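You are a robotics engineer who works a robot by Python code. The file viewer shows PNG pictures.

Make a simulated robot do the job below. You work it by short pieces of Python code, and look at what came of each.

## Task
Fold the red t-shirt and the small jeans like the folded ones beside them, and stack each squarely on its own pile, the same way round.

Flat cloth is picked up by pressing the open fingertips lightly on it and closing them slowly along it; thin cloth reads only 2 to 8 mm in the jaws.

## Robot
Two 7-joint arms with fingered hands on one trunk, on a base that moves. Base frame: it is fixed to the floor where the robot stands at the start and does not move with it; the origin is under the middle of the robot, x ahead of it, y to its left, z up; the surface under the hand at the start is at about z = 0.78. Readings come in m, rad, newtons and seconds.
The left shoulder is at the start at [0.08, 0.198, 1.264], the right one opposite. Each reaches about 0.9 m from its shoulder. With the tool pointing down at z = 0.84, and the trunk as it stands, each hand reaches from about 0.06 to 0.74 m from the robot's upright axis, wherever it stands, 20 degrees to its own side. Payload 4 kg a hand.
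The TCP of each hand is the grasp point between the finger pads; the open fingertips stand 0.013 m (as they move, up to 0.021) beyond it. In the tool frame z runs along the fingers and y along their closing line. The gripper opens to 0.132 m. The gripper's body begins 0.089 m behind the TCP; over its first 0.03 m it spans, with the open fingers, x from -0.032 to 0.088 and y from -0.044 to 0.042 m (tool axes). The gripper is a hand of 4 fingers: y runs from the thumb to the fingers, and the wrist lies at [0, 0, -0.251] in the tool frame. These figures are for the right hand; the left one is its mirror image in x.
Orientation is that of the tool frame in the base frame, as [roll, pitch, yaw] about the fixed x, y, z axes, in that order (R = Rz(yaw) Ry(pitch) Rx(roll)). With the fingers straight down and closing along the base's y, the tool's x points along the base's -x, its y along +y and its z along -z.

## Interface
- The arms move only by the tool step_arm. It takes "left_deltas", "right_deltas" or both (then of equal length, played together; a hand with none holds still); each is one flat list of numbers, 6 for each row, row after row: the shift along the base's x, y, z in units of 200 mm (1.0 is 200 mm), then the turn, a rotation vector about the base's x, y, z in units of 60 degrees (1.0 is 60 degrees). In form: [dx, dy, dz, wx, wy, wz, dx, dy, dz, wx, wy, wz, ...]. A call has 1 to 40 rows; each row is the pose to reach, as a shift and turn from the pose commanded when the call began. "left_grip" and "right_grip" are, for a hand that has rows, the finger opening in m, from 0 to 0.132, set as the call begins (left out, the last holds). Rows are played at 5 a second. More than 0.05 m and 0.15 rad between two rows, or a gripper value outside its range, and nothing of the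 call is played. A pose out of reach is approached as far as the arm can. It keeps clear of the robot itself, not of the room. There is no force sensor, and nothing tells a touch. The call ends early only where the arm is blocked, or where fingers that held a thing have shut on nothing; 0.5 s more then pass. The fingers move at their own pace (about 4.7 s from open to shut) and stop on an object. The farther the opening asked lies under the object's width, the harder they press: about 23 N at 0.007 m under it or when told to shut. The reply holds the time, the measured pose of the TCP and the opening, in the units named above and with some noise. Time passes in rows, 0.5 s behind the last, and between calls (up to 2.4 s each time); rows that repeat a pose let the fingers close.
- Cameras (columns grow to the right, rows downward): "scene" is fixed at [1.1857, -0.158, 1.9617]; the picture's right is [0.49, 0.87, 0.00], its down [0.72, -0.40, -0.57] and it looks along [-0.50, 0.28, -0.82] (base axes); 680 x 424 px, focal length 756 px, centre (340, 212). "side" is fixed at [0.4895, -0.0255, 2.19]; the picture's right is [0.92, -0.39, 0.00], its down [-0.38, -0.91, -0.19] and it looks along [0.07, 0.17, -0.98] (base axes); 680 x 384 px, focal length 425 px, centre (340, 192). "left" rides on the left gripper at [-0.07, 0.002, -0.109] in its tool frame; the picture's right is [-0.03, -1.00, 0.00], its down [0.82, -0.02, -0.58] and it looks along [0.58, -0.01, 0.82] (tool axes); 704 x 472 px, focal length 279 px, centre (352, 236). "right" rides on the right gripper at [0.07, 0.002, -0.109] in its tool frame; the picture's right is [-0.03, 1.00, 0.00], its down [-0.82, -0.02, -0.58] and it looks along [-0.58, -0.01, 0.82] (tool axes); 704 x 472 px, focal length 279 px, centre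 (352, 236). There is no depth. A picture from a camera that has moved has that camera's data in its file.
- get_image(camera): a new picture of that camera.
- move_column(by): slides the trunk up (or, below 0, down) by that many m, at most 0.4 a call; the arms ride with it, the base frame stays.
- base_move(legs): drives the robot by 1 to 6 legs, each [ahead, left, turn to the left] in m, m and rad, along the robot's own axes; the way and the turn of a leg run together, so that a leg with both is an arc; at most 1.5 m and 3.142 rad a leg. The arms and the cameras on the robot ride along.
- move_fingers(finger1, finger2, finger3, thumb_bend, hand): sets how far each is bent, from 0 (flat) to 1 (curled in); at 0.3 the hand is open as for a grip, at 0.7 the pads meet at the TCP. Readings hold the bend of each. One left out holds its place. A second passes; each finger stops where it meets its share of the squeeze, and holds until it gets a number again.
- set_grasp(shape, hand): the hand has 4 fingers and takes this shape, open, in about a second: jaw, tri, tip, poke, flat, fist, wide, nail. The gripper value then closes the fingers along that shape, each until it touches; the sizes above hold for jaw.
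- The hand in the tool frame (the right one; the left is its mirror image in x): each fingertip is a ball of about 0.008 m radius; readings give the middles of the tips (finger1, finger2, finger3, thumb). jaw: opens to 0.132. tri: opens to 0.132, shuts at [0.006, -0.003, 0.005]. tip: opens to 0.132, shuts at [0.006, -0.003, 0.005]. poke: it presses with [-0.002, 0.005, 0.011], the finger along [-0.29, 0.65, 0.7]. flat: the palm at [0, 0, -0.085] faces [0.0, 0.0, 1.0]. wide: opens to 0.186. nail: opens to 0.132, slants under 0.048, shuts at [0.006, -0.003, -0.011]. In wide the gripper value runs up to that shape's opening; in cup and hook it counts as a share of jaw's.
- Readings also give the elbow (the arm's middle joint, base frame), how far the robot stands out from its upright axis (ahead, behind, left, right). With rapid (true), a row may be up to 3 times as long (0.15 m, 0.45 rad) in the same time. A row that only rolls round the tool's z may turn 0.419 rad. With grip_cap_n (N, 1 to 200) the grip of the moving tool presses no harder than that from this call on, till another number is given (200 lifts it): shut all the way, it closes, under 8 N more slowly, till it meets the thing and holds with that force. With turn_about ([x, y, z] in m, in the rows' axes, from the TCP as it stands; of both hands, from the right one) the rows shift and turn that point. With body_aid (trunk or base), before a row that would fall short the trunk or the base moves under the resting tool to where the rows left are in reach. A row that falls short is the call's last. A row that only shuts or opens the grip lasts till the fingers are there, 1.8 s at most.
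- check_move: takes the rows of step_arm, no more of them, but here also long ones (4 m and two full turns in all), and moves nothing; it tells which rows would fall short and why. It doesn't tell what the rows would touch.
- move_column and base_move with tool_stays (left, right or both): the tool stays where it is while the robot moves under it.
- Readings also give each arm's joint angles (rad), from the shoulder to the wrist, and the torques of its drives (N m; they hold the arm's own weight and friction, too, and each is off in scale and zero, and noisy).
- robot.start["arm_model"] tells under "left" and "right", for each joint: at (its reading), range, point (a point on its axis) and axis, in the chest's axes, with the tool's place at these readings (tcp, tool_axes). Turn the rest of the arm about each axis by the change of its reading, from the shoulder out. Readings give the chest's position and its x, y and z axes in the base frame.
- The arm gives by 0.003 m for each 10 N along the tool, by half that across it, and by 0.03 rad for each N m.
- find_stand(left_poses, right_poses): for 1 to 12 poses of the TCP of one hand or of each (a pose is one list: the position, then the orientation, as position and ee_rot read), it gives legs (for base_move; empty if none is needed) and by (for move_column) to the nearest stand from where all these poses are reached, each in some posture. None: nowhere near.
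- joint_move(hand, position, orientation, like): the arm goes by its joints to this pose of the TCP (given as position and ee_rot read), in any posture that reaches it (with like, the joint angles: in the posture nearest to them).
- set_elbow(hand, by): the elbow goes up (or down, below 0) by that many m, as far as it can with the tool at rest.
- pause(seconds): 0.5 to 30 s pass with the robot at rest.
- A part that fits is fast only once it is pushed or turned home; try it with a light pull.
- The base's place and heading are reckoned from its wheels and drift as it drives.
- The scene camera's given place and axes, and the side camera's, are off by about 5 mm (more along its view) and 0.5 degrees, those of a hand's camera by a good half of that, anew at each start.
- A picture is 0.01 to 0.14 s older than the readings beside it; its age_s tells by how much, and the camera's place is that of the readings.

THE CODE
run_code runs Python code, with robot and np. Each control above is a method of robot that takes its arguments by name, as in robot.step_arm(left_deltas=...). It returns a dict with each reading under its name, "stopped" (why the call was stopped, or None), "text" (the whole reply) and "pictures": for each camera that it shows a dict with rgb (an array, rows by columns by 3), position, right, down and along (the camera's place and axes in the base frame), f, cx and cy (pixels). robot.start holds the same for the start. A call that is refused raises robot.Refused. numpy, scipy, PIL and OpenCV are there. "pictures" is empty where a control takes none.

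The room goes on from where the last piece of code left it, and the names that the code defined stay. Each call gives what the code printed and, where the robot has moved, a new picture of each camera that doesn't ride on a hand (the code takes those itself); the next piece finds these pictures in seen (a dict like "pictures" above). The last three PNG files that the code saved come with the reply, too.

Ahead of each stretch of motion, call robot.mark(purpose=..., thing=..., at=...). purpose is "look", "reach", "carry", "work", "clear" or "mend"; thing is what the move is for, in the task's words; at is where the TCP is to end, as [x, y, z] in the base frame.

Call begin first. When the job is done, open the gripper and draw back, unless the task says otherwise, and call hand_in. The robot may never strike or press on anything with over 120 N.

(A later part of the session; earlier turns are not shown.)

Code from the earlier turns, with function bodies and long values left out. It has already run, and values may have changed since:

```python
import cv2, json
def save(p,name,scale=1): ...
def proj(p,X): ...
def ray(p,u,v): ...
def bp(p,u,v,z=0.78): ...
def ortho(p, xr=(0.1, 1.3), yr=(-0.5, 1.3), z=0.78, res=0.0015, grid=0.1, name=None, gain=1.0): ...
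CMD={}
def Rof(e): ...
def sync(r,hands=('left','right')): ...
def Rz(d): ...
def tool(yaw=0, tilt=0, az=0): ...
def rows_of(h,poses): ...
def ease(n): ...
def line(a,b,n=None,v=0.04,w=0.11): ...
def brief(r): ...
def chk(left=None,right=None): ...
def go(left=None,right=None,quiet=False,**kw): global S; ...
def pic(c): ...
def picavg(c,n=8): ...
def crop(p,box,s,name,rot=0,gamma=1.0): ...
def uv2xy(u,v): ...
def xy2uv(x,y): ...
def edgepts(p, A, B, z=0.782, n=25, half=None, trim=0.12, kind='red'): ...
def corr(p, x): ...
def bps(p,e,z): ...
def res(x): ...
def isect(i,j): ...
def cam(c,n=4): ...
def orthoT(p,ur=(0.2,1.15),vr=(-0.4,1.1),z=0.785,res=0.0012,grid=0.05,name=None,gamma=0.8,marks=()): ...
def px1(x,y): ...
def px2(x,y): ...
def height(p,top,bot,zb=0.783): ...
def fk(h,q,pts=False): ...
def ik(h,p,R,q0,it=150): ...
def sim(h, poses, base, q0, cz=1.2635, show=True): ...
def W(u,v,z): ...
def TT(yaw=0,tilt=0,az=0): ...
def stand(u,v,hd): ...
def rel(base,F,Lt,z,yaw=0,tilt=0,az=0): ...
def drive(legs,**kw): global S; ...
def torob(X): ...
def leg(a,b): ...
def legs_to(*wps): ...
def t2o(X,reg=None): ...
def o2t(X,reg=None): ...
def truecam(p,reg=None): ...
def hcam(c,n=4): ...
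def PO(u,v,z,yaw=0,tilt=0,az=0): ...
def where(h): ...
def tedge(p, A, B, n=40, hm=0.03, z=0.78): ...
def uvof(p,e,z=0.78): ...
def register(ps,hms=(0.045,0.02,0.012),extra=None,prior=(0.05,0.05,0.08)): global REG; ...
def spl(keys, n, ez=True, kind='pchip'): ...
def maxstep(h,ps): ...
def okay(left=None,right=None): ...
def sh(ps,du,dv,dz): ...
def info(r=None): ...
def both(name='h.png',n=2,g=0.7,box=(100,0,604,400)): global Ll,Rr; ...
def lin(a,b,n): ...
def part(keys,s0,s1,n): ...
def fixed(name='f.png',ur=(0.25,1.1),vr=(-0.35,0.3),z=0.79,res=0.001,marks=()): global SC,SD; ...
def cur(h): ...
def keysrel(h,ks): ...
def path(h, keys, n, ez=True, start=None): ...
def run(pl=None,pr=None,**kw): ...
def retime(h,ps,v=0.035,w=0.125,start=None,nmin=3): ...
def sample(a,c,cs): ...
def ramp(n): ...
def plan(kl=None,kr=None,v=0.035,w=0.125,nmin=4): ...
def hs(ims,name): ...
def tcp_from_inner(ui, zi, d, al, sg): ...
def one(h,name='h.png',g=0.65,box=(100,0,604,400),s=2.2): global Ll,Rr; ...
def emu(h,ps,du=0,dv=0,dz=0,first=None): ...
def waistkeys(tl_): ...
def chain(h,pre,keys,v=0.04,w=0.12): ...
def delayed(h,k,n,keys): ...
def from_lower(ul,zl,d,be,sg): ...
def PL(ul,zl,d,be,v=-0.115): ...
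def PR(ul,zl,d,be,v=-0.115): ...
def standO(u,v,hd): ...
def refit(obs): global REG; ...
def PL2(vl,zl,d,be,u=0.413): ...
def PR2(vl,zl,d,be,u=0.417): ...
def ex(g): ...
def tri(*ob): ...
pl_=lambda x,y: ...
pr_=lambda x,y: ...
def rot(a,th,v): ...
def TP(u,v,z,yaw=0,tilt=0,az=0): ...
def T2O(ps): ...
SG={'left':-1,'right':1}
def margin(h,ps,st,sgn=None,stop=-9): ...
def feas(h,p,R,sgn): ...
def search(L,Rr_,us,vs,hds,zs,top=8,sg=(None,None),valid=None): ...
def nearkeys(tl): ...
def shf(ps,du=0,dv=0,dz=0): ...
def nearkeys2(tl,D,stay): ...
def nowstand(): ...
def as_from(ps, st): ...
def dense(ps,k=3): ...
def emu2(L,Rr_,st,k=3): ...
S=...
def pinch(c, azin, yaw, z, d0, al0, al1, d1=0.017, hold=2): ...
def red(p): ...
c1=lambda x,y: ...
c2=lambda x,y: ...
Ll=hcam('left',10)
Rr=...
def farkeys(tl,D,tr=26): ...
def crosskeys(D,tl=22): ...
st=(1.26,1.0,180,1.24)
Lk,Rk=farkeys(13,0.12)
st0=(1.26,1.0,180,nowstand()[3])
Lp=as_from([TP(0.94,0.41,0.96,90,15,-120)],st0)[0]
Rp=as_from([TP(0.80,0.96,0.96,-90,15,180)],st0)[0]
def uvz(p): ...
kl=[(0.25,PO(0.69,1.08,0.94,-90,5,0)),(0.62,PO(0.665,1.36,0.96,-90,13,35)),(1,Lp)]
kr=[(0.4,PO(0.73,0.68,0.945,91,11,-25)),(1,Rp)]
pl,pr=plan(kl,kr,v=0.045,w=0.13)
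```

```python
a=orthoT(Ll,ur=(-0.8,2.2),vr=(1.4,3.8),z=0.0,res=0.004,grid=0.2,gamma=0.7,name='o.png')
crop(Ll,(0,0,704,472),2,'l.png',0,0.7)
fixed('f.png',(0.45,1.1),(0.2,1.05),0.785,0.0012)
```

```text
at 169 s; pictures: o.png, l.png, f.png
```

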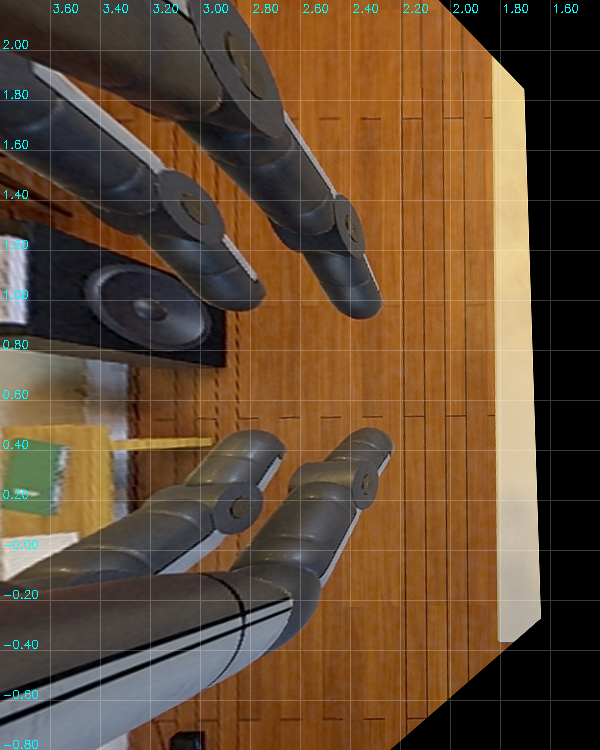

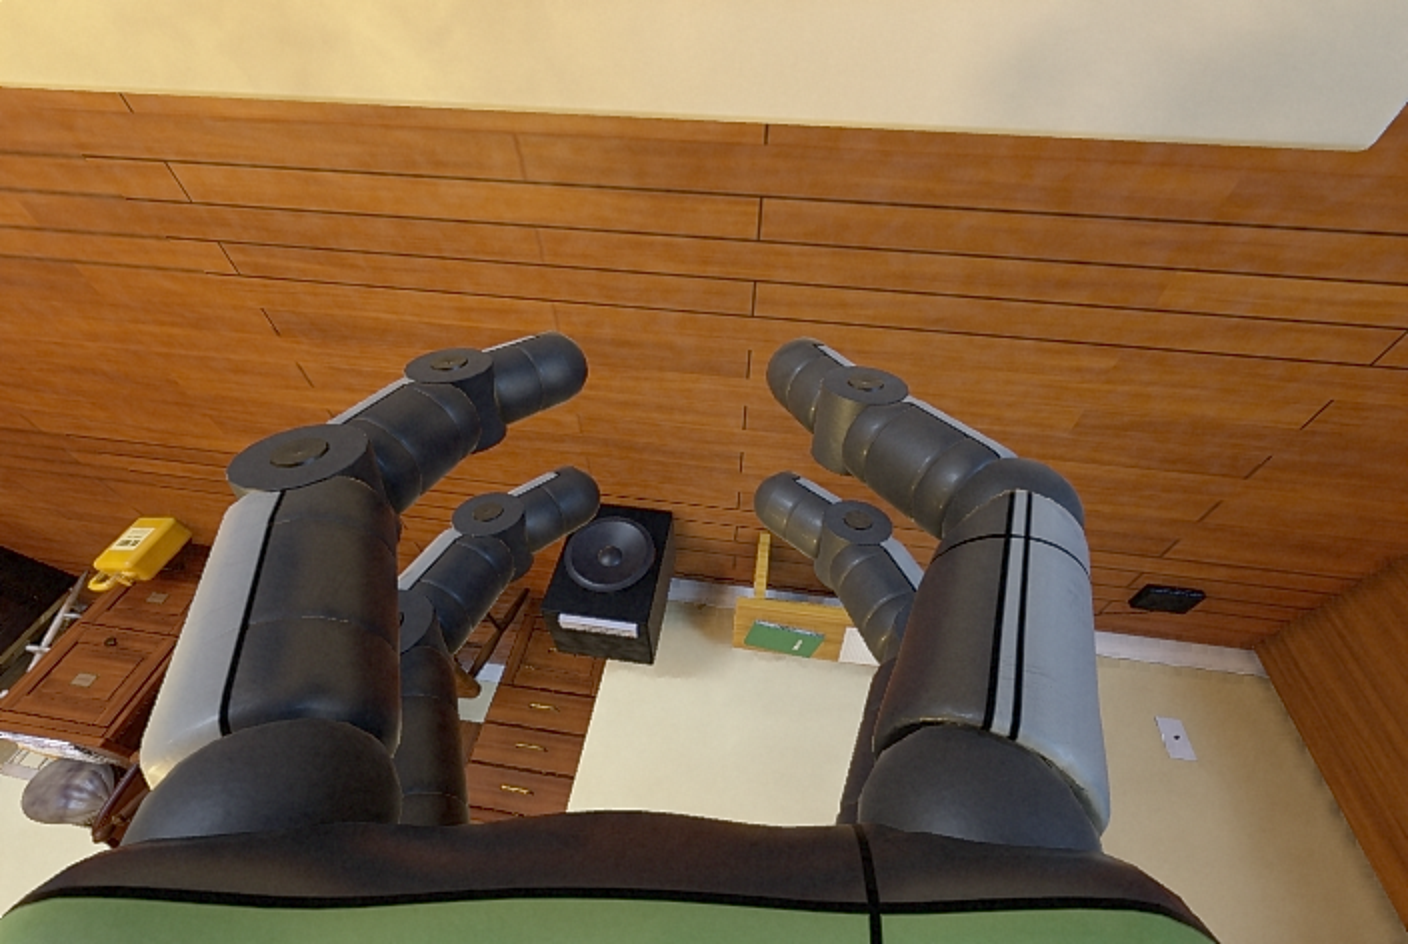

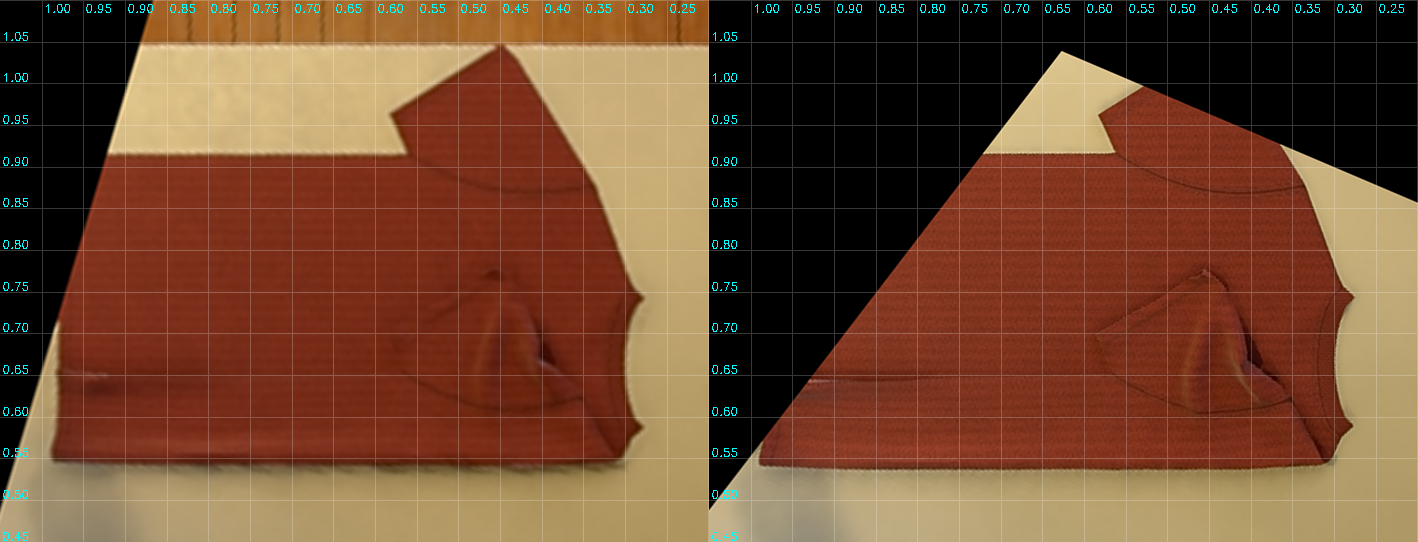

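```python
L=legs_to(standO(-0.213,1.30,0),standO(0.667,2.18,-90))
print(np.round(L,3))
robot.mark(purpose='reach',thing='red t-shirt',at=[float(x) for x in t2o(W(1.015,0.44,0.96))])
r=drive(L)
print(nowstand())
both(box=(0,0,704,440))
```

```text
[[-4.120e-01  2.750e-01  1.000e-03]
 [-0.000e+00  1.382e+00 -1.571e+00]]
time 179.1 | stopped None
left_position [1.5117, 1.6998, 0.9593] | left_ee_rot [3.009, -0.222, -0.087] | left_grip_width 0.04
left_joint angles [1.019, -0.239, 1.407, 1.061, 1.044, -2.585, 0.033]
right_position [0.9503, 1.6197, 0.9605] | right_ee_rot [-2.88, -0.007, 3.037] | right_grip_width 0.0341
right_joint angles [-0.648, -0.25, 1.421, 1.051, 1.833, 2.681, -0.579]
robot x, y, heading [0.9623, 2.0792, -1.672] | chest position [0.9623, 2.0787, 1.2424]
[  0.66427658   2.17546905 -87.66626259   1.2424    ]
at 179 s; pictures: scene, side, h.png
```

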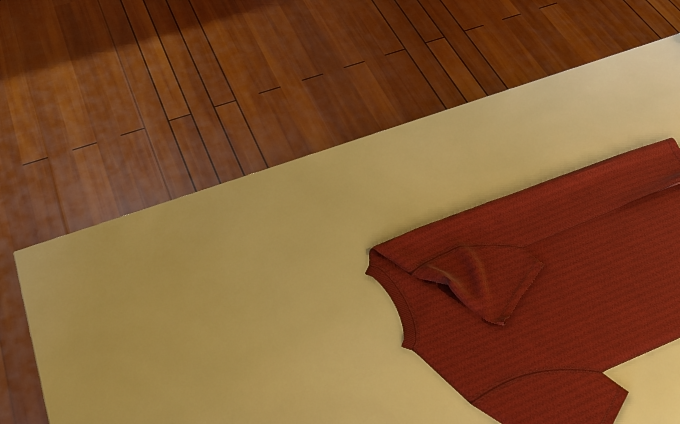

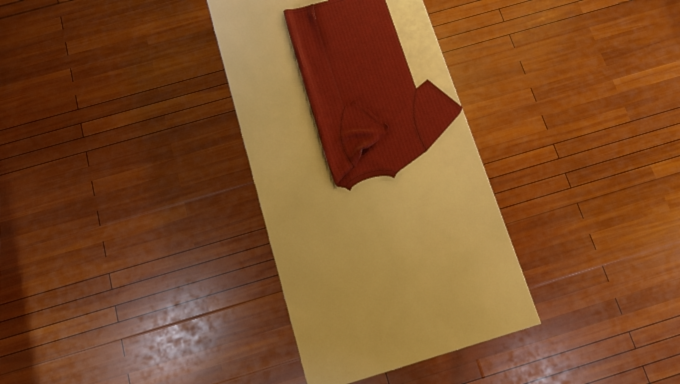

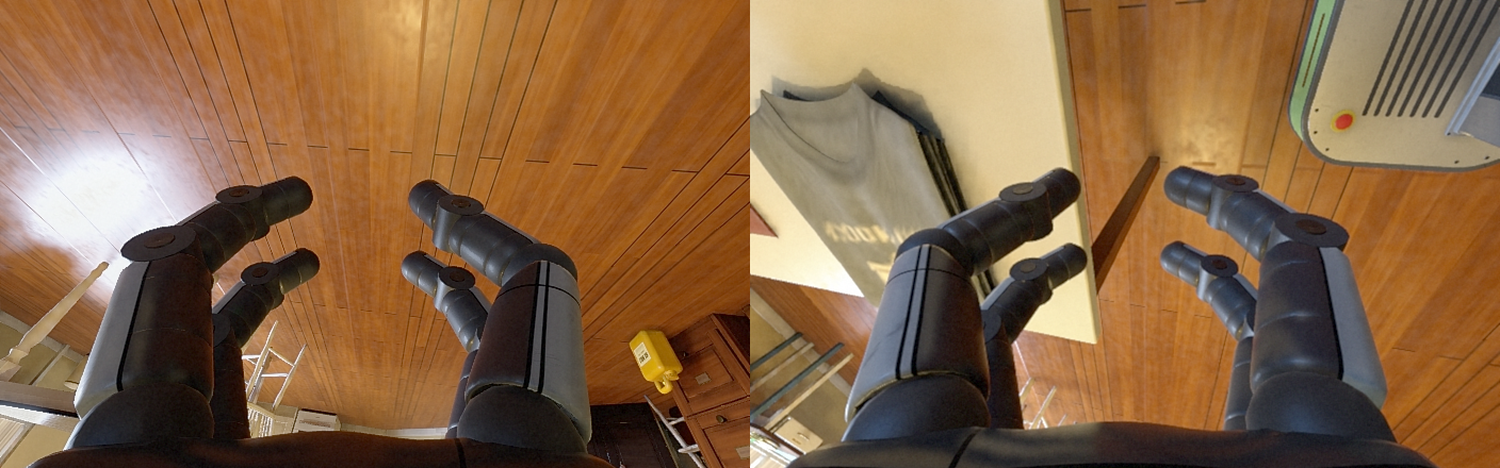

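```python
a=orthoT(Rr,ur=(0.4,1.2),vr=(0.9,1.75),z=0.78,res=0.0012,grid=0.05,gamma=0.8,name='o.png')
b=orthoT(Ll,ur=(1.0,3.6),vr=(0.0,3.2),z=0.0,res=0.004,grid=0.2,gamma=0.7,name='l.png')
crop(Rr,(0,0,704,472),2,'r.png',0,0.8)
```

```text
at 179 s; pictures: o.png, l.png, r.png
```

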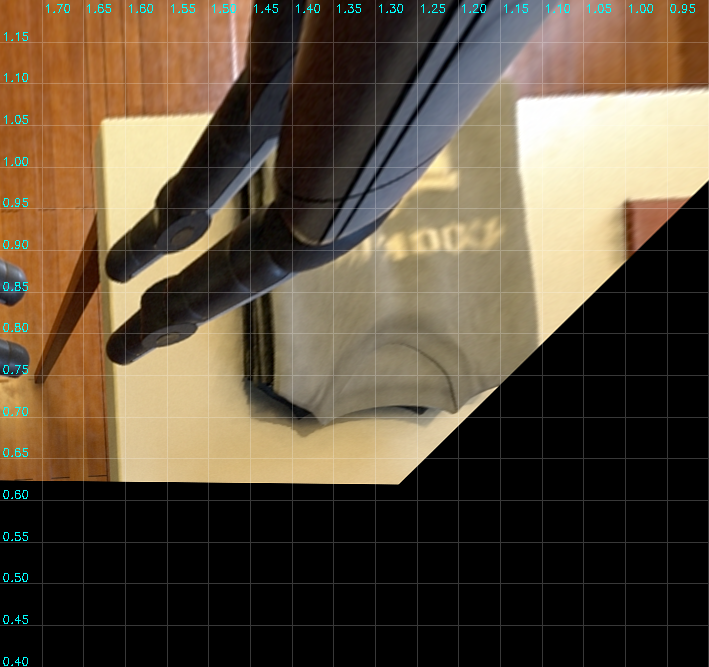

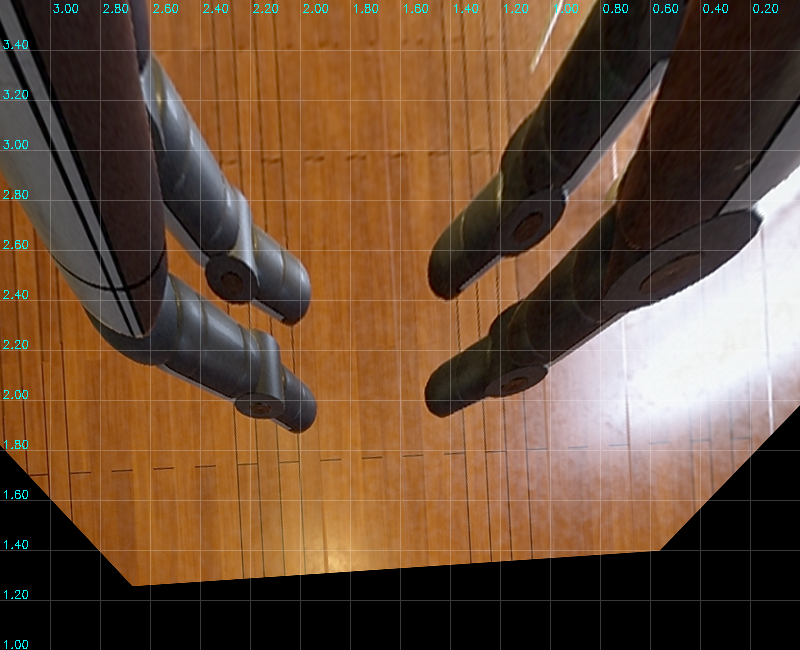

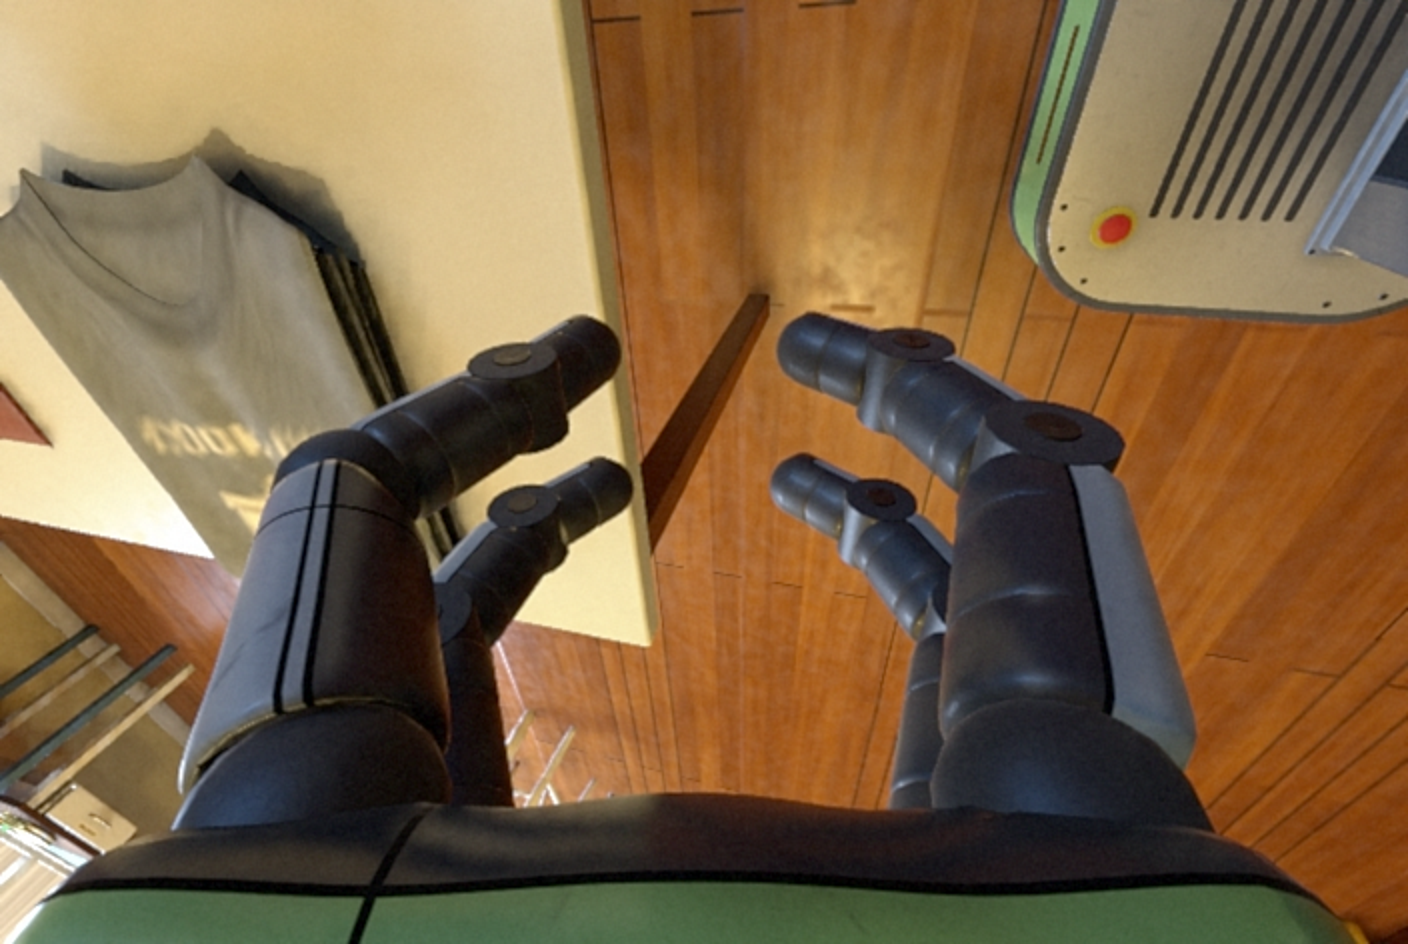

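```python
refit([((1.058,1.626),(1.047,1.596)),((0.625,1.607),(None,1.596)),((1.083,1.12),(1.047,None)),((1.092,0.91),(1.047,None)),((0.959,1.0),(0.916,0.98))])
print(nowstand())
L=legs_to(standO(1.547,1.30,-180),standO(1.26,1.0,-180))
print(np.round(L,3))
```

```text
res [-0.0011  0.0011  0.0024  0.0001 -0.0007  0.0017 -0.0036] REG [ 0.0816 -0.0111  0.0123] robot [0.678 2.164] -90.4
[  0.67836354   2.16443912 -90.35312829   1.2424    ]
[[-0.007  1.36  -1.565]
 [ 0.287  0.3    0.   ]]
at 179 s; pictures: none, as the robot has not moved
```

```python
robot.mark(purpose='reach',thing='red t-shirt',at=[float(x) for x in t2o(W(1.015,0.44,0.96))])
r=drive(L)
print(nowstand())
both(box=(0,0,704,440))
```

```text
time 189.7 | stopped None
left_position [1.0603, 0.2867, 0.9597] | left_ee_rot [3.009, -0.222, -1.632] | left_grip_width 0.04
left_joint angles [1.019, -0.239, 1.405, 1.061, 1.044, -2.583, 0.033]
right_position [0.9651, 0.8458, 0.9605] | right_ee_rot [-2.88, -0.005, 1.492] | right_grip_width 0.0341
right_joint angles [-0.648, -0.25, 1.421, 1.049, 1.831, 2.681, -0.579]
robot x, y, heading [1.4275, 0.8479, 3.062] | chest position [1.4242, 0.8468, 1.2424]
[  1.25831129   0.98284218 180.88509193   1.2424    ]
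at 190 s; pictures: scene, side, h.png
```

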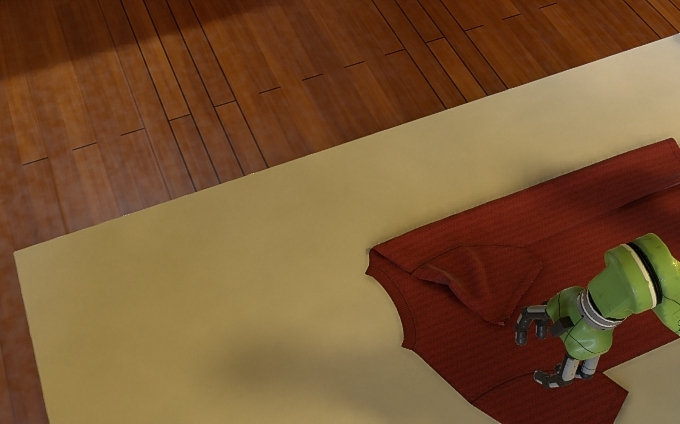

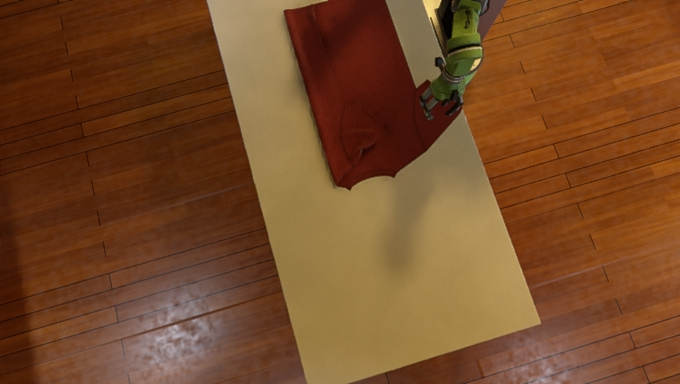

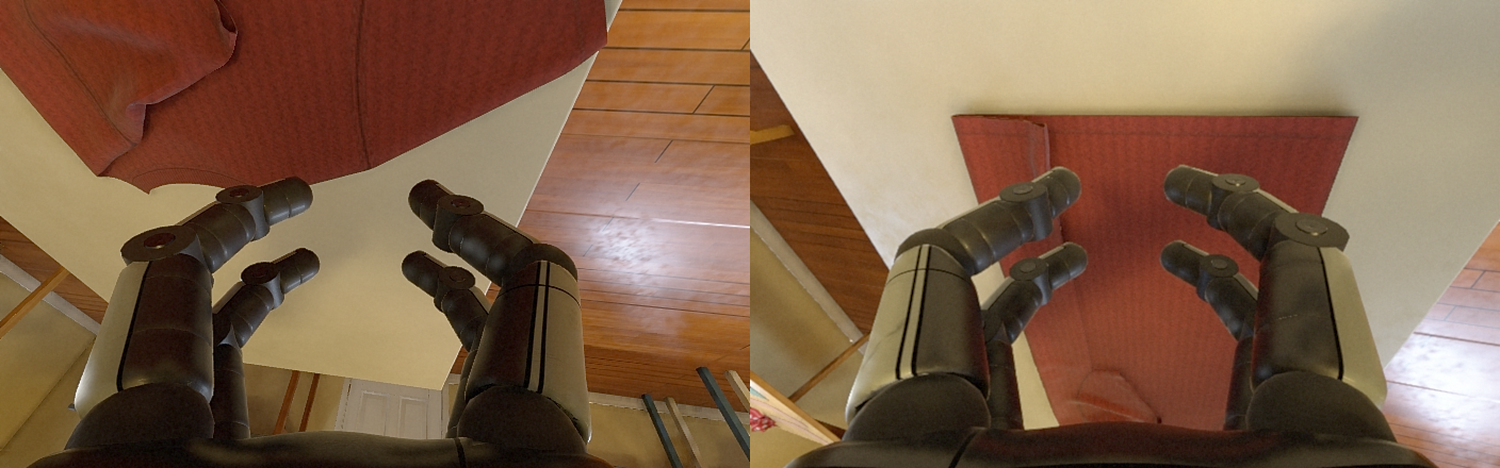

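```python
a=orthoT(Ll,ur=(0.5,1.1),vr=(0.15,0.65),z=0.783,res=0.0008,grid=0.05,gamma=0.7)
b=orthoT(Rr,ur=(0.5,1.1),vr=(0.6,1.1),z=0.783,res=0.0008,grid=0.05,gamma=0.7)
hs([b,a],'o.png')
```

```text
at 190 s; pictures: o.png
```

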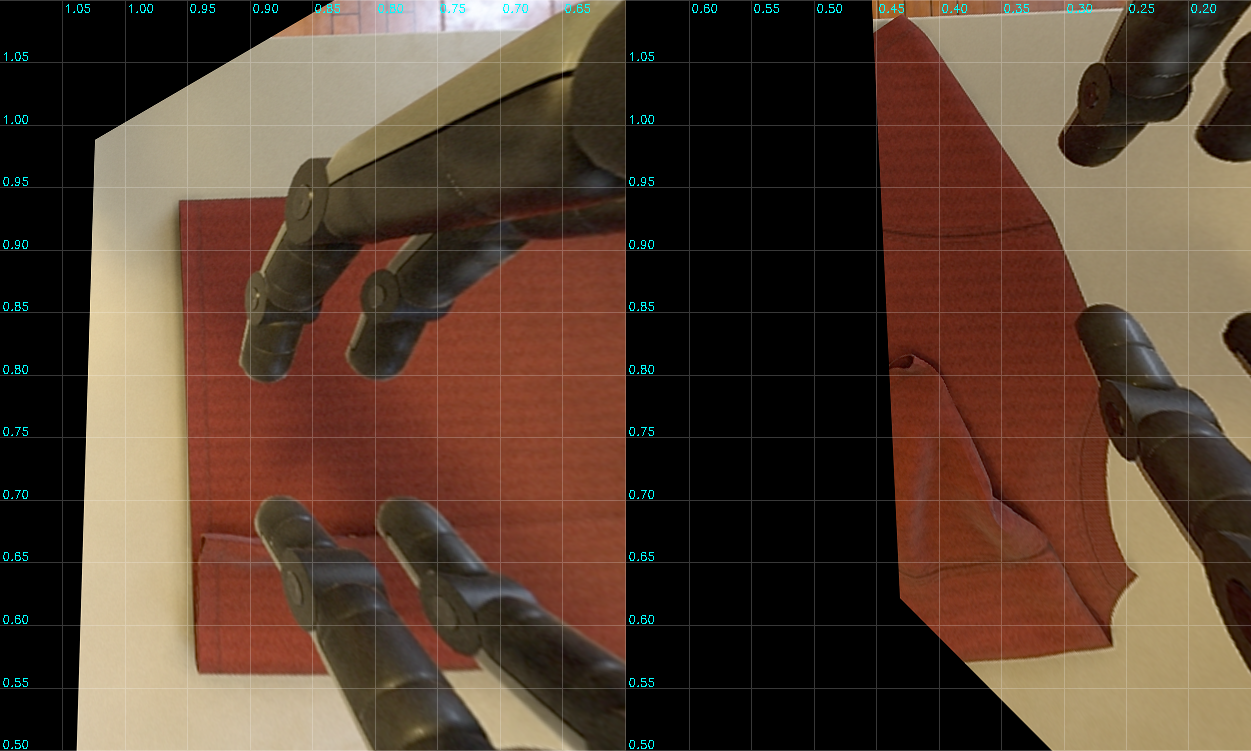

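```python
refit([((0.940,0.9565),(0.916,0.980)),((1.088,0.431),(1.046,0.447)),((0.922,0.309),(0.879,0.333)),((1.070,0.88),(1.047,None)),((1.093,0.26),(1.047,None))])
both(box=(0,0,704,440))
a=orthoT(Ll,ur=(0.5,1.1),vr=(0.15,0.65),z=0.783,res=0.0008,grid=0.05,gamma=0.7)
b=orthoT(Rr,ur=(0.5,1.1),vr=(0.6,1.1),z=0.783,res=0.0008,grid=0.05,gamma=0.7)
hs([b,a],'o.png')
print(nowstand(),where('left'),where('right'))
SD=cam('side',3); SC=cam('scene',3)
# fingertips of the left hand drawn in the fixed cameras
p=np.array(S['left_position']); R=Rof(S['left_ee_rot'])
tips=o2t(np.array([p+R.apply(t) for t in S['left_fingertips']]))
ims=[]
for c in (SD,SC):
    q=proj(c,tips); x0,y0=(q.mean(0)-[50,50]).astype(int)
    im=cv2.resize(np.asarray(c['rgb']).astype(np.uint8)[y0:y0+100,x0:x0+100],None,fx=7,fy=7,interpolation=cv2.INTER_CUBIC)
    for t in q: cv2.drawMarker(im,(int((t[0]-x0)*7),int((t[1]-y0)*7)),(0,255,255),cv2.MARKER_CROSS,12,1)
    ims.append(im)
hs(ims,'t.png')
```

```text
res [ 0.0018 -0.0011  0.0017  0.0017 -0.0014 -0.0006 -0.0019 -0.0001] REG [ 0.1325 -0.0694  0.0465] robot [1.237 0.994] 178.9
[  1.23677617   0.99436669 178.92642896   1.2424    ] [0.9044 0.4119 0.9597] [0.7754 0.9641 0.9605]
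Traceback (most recent call last):
  File "code94", line 13, in <module>
    q=proj(c,tips); x0,y0=(q.mean(0)-[50,50]).astype(int)
                           ^^^^^^
AttributeError: 'tuple' object has no attribute 'mean'
at 190 s; pictures: h.png, o.png
```

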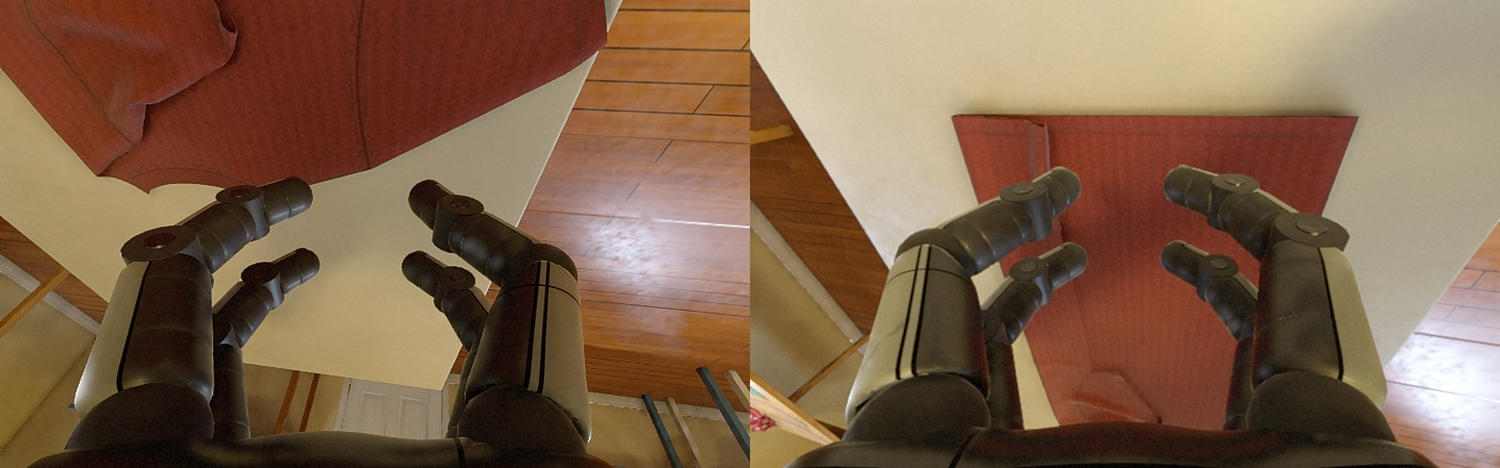

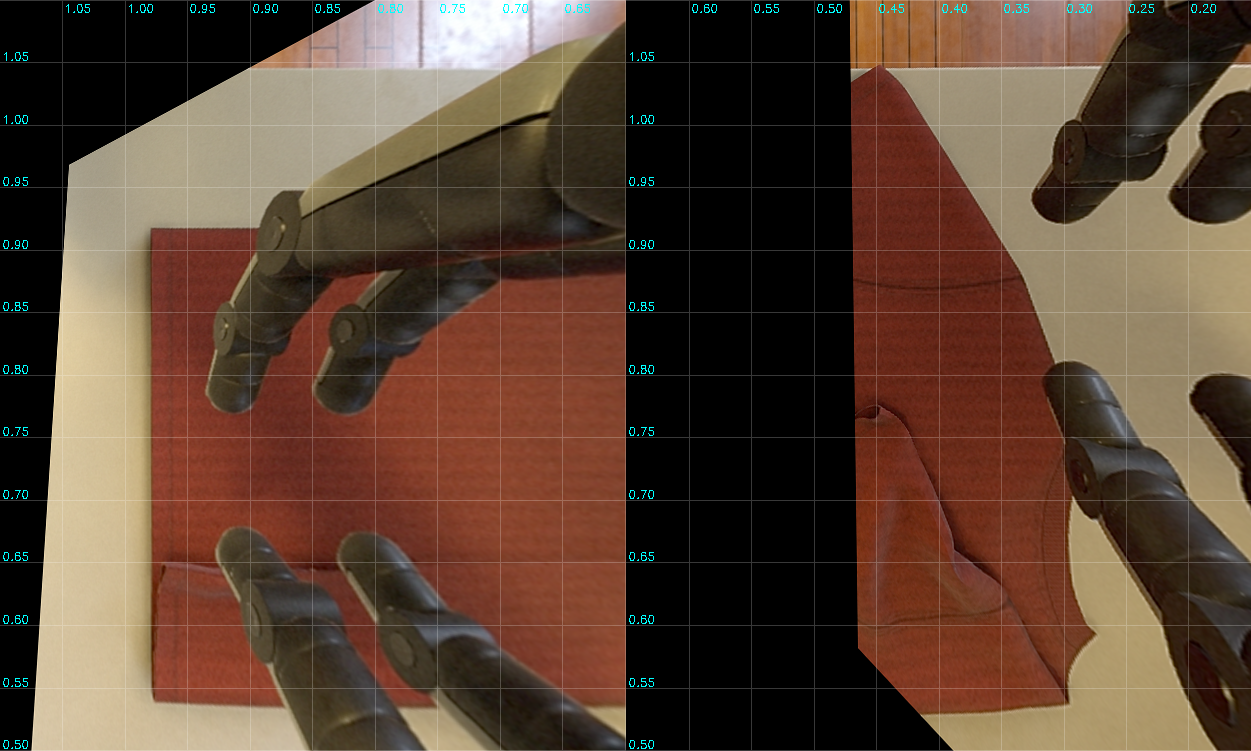

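```python
st=tuple(nowstand())
for D in (0.0,0.06,0.08,0.10):
    Lk,Rk=farkeys(13,D)
    print(D,margin('left',Lk,st).round(2),margin('right',Rk,st).round(2))
kl=[(0.55,PO(1.005,0.438,0.875,90,6,-150)),(1,PO(1.019,0.442,0.822,90,3,180))]
kr=[(0.55,PO(0.875,0.951,0.875,-90,6,180)),(1,PO(0.898,0.948,0.822,-90,3,180))]
pl,pr=plan(kl,kr,v=0.03)
print(len(pl),okay(pl,pr))
```

```text
0.0 [ 0.19  0.18  0.23 -1.06 -1.06] [0.04 0.28 0.24 0.2 ]
0.06 [ 0.19  0.18  0.19 -1.01 -1.01] [0.04 0.24 0.22 0.21]
0.08 [0.19 0.18 0.15 0.04 0.05] [0.04 0.21 0.19 0.21]
0.1 [0.19 0.18 0.14 0.16 0.17] [0.04 0.17 0.2  0.21]
9 ok
at 190 s; pictures: scene, side
```

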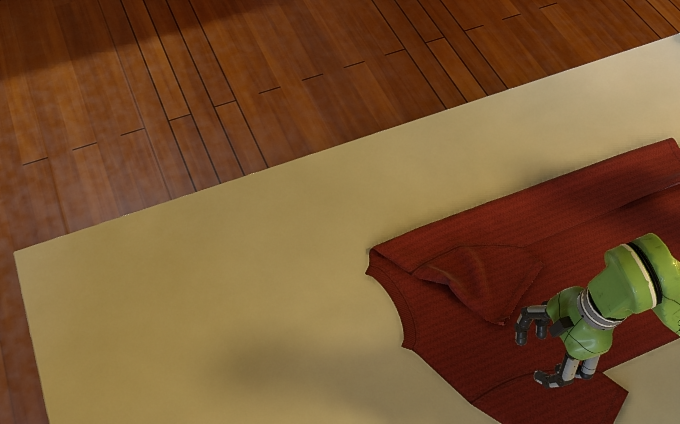

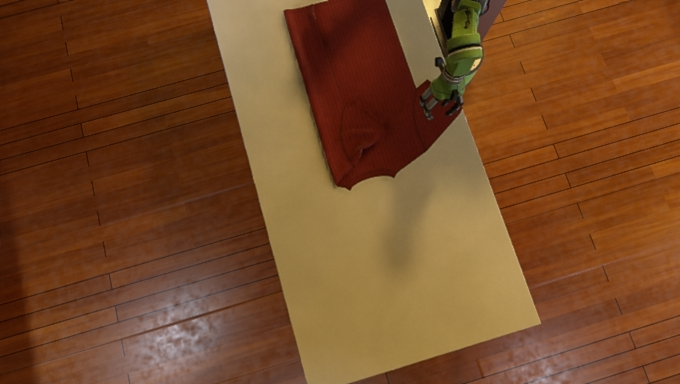

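```python
robot.mark(purpose='reach',thing='red t-shirt',at=[float(x) for x in PO(1.019,0.442,0.7935)[0]])
r=run(pl,pr,left_grip=0.034,right_grip=0.03)
both()
def tipsuv(h):
    p=np.array(S[h+'_position']); R=Rof(S[h+'_ee_rot']); T=o2t(np.array([p+R.apply(t) for t in S[h+'_fingertips']]))
    return np.c_[xy2uv(T[:,0],T[:,1]).T,T[:,2]]
print(tipsuv('left').round(4)); print(tipsuv('right').round(4))
a=orthoT(Ll,ur=(0.9,1.1),vr=(0.33,0.53),z=0.783,res=0.0003,grid=0.02,gamma=0.7,marks=tipsuv('left')[:,:2])
b=orthoT(Rr,ur=(0.8,1.0),vr=(0.83,1.03),z=0.783,res=0.0003,grid=0.02,gamma=0.7,marks=tipsuv('right')[:,:2])
hs([b,a],'o.png')
```

```text
left [1.0196 0.4424 0.8223] dev [0.0007 0.0004 0.0003] w 0.0341 q [ 1.27 -0.44  1.27  1.1   1.01 -2.47 -0.27] tq [5.87, 13.2, 6.53] elb 1.0
right [0.8985 0.9477 0.8222] dev [ 0.0005 -0.0003  0.0002] w 0.0309 q [-0.8  -0.54  1.26  1.24  2.14  2.47 -0.19] tq [7.95, 10.58, 6.86] elb 0.993
[[0.9942 0.4607 0.819 ]
 [0.9935 0.4238 0.8185]
 [1.0439 0.4247 0.8159]
 [1.0444 0.4613 0.8161]]
[[0.9207 0.9662 0.8157]
 [0.9211 0.9302 0.8162]
 [0.8744 0.9301 0.8189]
 [0.8752 0.9668 0.8184]]
at 192 s; pictures: scene, side, h.png, o.png
```

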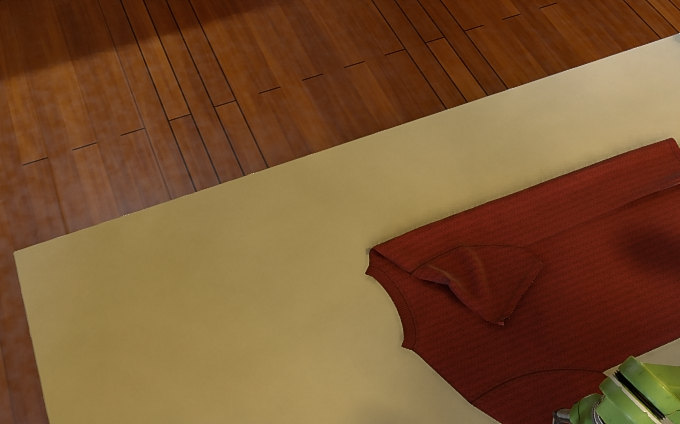

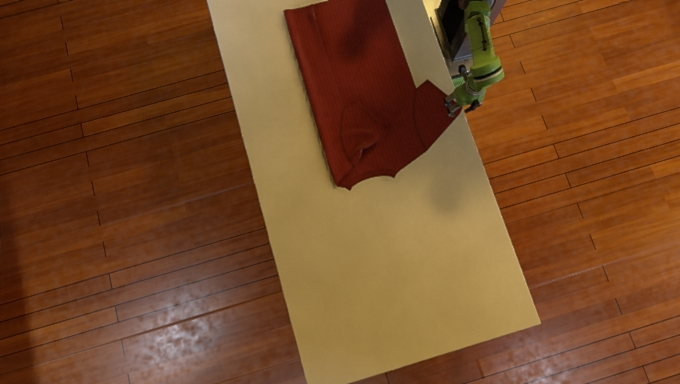

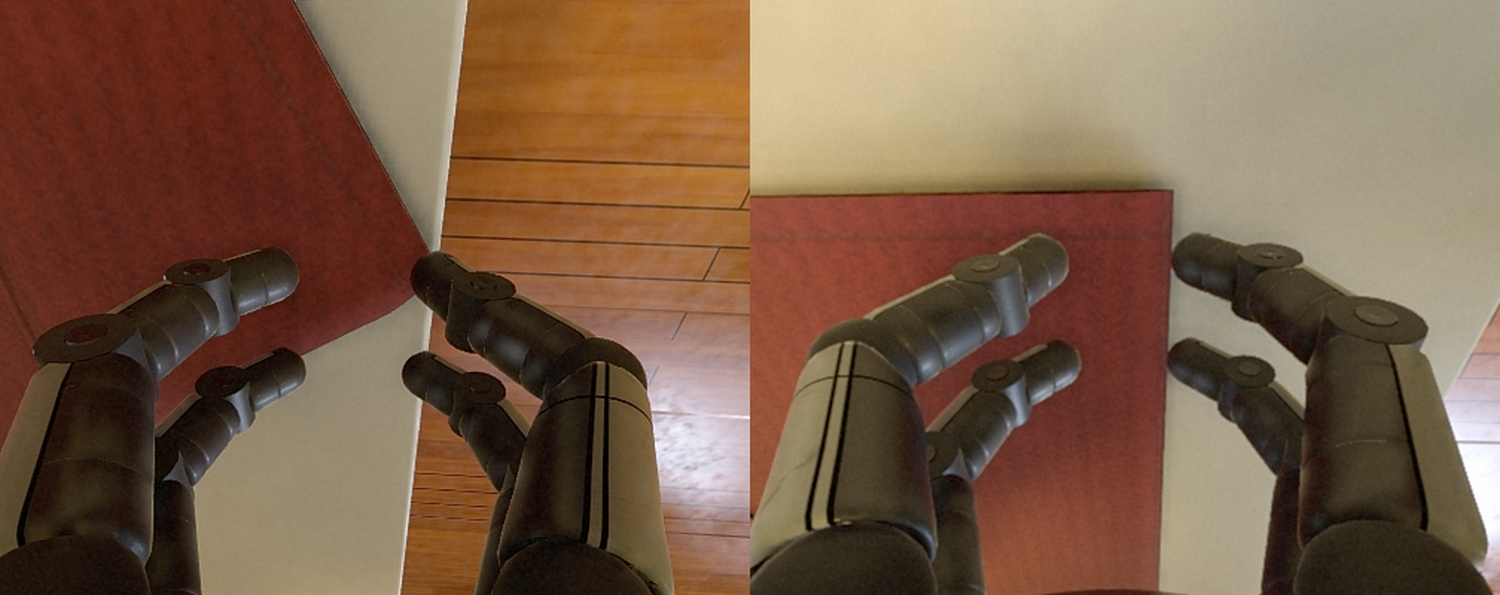

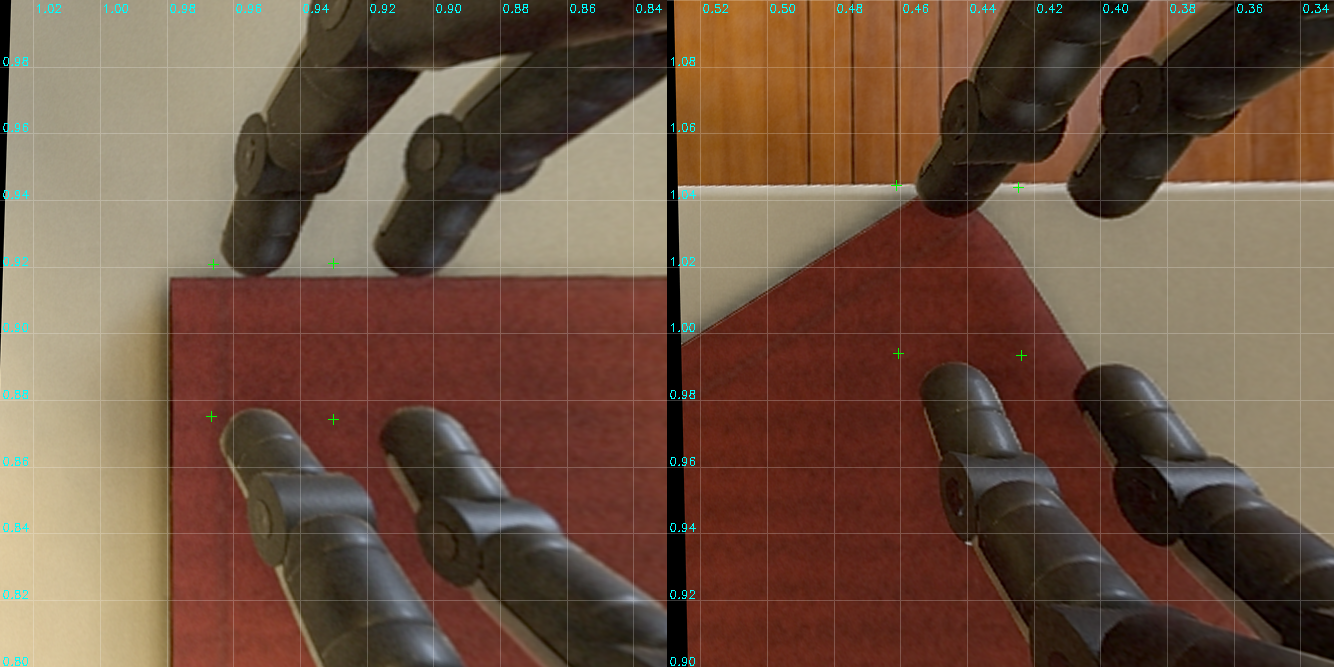

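```python
cL=(1.017,0.441); cR=(0.899,0.948)
pl=line(CMD['left'],PO(*cL,0.7935,90,3,180),n=5); pr=line(CMD['right'],PO(*cR,0.7935,-90,3,180),n=5)
r=run(pl,pr)
both()
print(tipsuv('left').round(4)); print(tipsuv('right').round(4))
```

```text
left [1.0178 0.4411 0.7966] dev [0.0008 0.0001 0.0031] w 0.0346 q [ 1.26 -0.41  1.17  1.12  0.94 -2.37 -0.34] tq [5.38, 11.57, 5.01] elb 0.989
right [0.8995 0.9483 0.7955] dev [0.0005 0.0002 0.002 ] w 0.0312 q [-0.8  -0.51  1.15  1.26  2.2   2.38 -0.12] tq [7.48, 8.88, 5.36] elb 0.98
[[0.9924 0.4594 0.7932]
 [0.9917 0.4225 0.7928]
 [1.0421 0.4234 0.7902]
 [1.041  0.4591 0.7905]]
[[0.9206 0.9658 0.789 ]
 [0.9212 0.93   0.7891]
 [0.8753 0.9307 0.7922]
 [0.8762 0.9674 0.7917]]
at 193 s; pictures: scene, side, h.png
```

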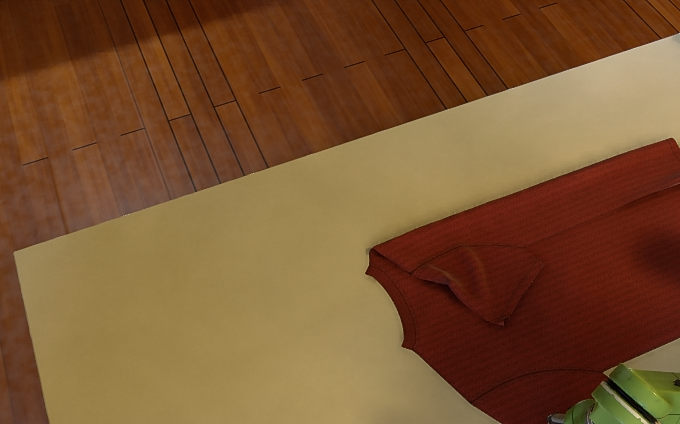

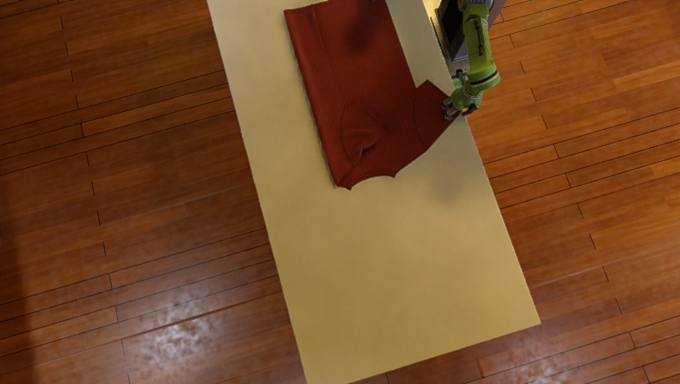

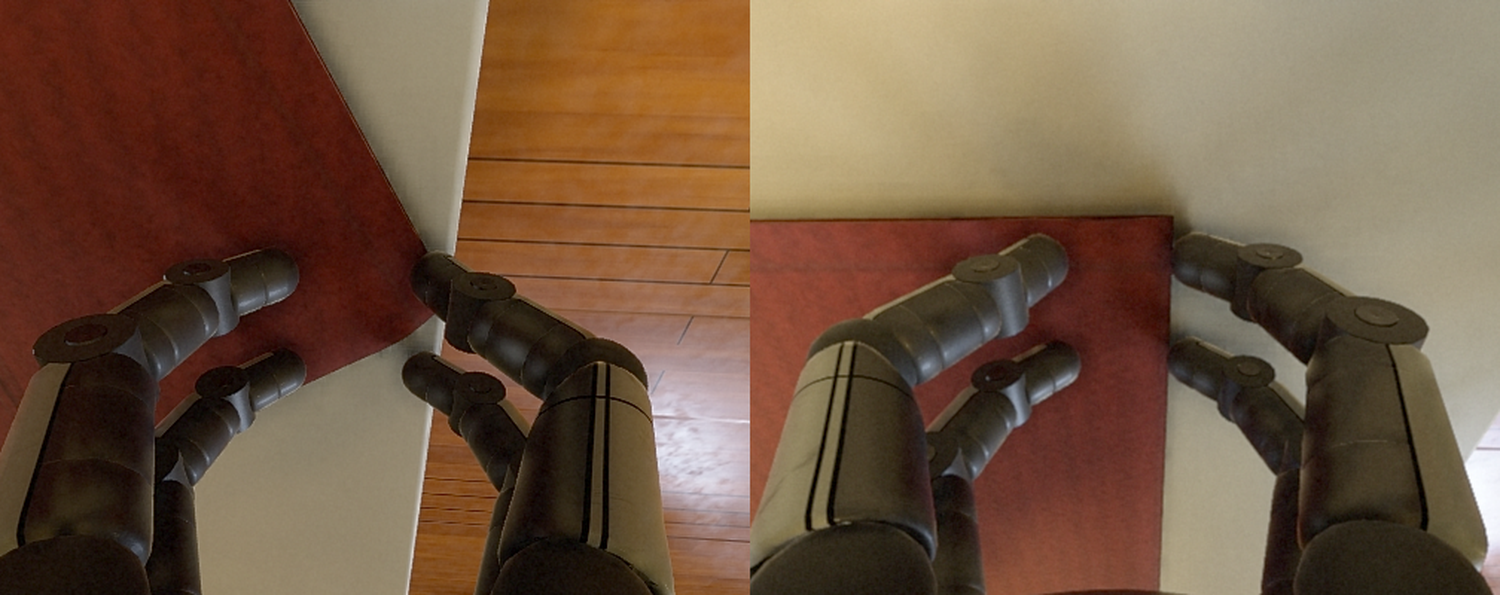

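```python
robot.mark(purpose='work',thing='red t-shirt',at=[float(x) for x in PO(1.0,0.441,0.794)[0]])
pl=pinch(cL,180,90,0.7942,0.050,3,7); pr=pinch(cR,180,-90,0.7935,0.046,3,7)
print([uvz(p[0]) for p in pl]); print([uvz(p[0]) for p in pr])
r=run(pl,pr,left_grip=0.0,right_grip=0.0)
both(box=(200,80,504,330))
print(tipsuv('left').round(4)); print(tipsuv('right').round(4))
```

```text
[array([1.014, 0.441, 0.794]), array([1.012, 0.441, 0.794]), array([1.009, 0.441, 0.794]), array([1.006, 0.441, 0.794]), array([1.003, 0.441, 0.794]), array([1.001, 0.441, 0.794]), array([1.001, 0.441, 0.794]), array([1.001, 0.441, 0.794])]
[array([0.896, 0.948, 0.793]), array([0.894, 0.948, 0.793]), array([0.891, 0.948, 0.793]), array([0.888, 0.948, 0.794]), array([0.885, 0.948, 0.794]), array([0.885, 0.948, 0.794]), array([0.885, 0.948, 0.794]), array([0.885, 0.948, 0.794])]
left [1.002  0.4409 0.7972] dev [ 0.0011 -0.0002  0.0028] w 0.0 q [ 1.27 -0.41  1.17  1.13  0.98 -2.33 -0.36] tq [4.57, 11.62, 5.58] elb 0.988
right [0.8855 0.9482 0.7965] dev [0.0007 0.0002 0.0029] w 0.0 q [-0.81 -0.5   1.12  1.3   2.2   2.31 -0.08] tq [6.31, 7.35, 4.82] elb 0.976
[[0.9934 0.4585 0.7915]
 [0.9943 0.423  0.7913]
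 [1.0073 0.4228 0.7901]
 [1.0103 0.459  0.7913]]
[[0.8937 0.9669 0.7905]
 [0.8945 0.9308 0.7884]
 [0.877  0.9303 0.7918]
 [0.8781 0.9673 0.7908]]
at 195 s; pictures: scene, side, h.png
```

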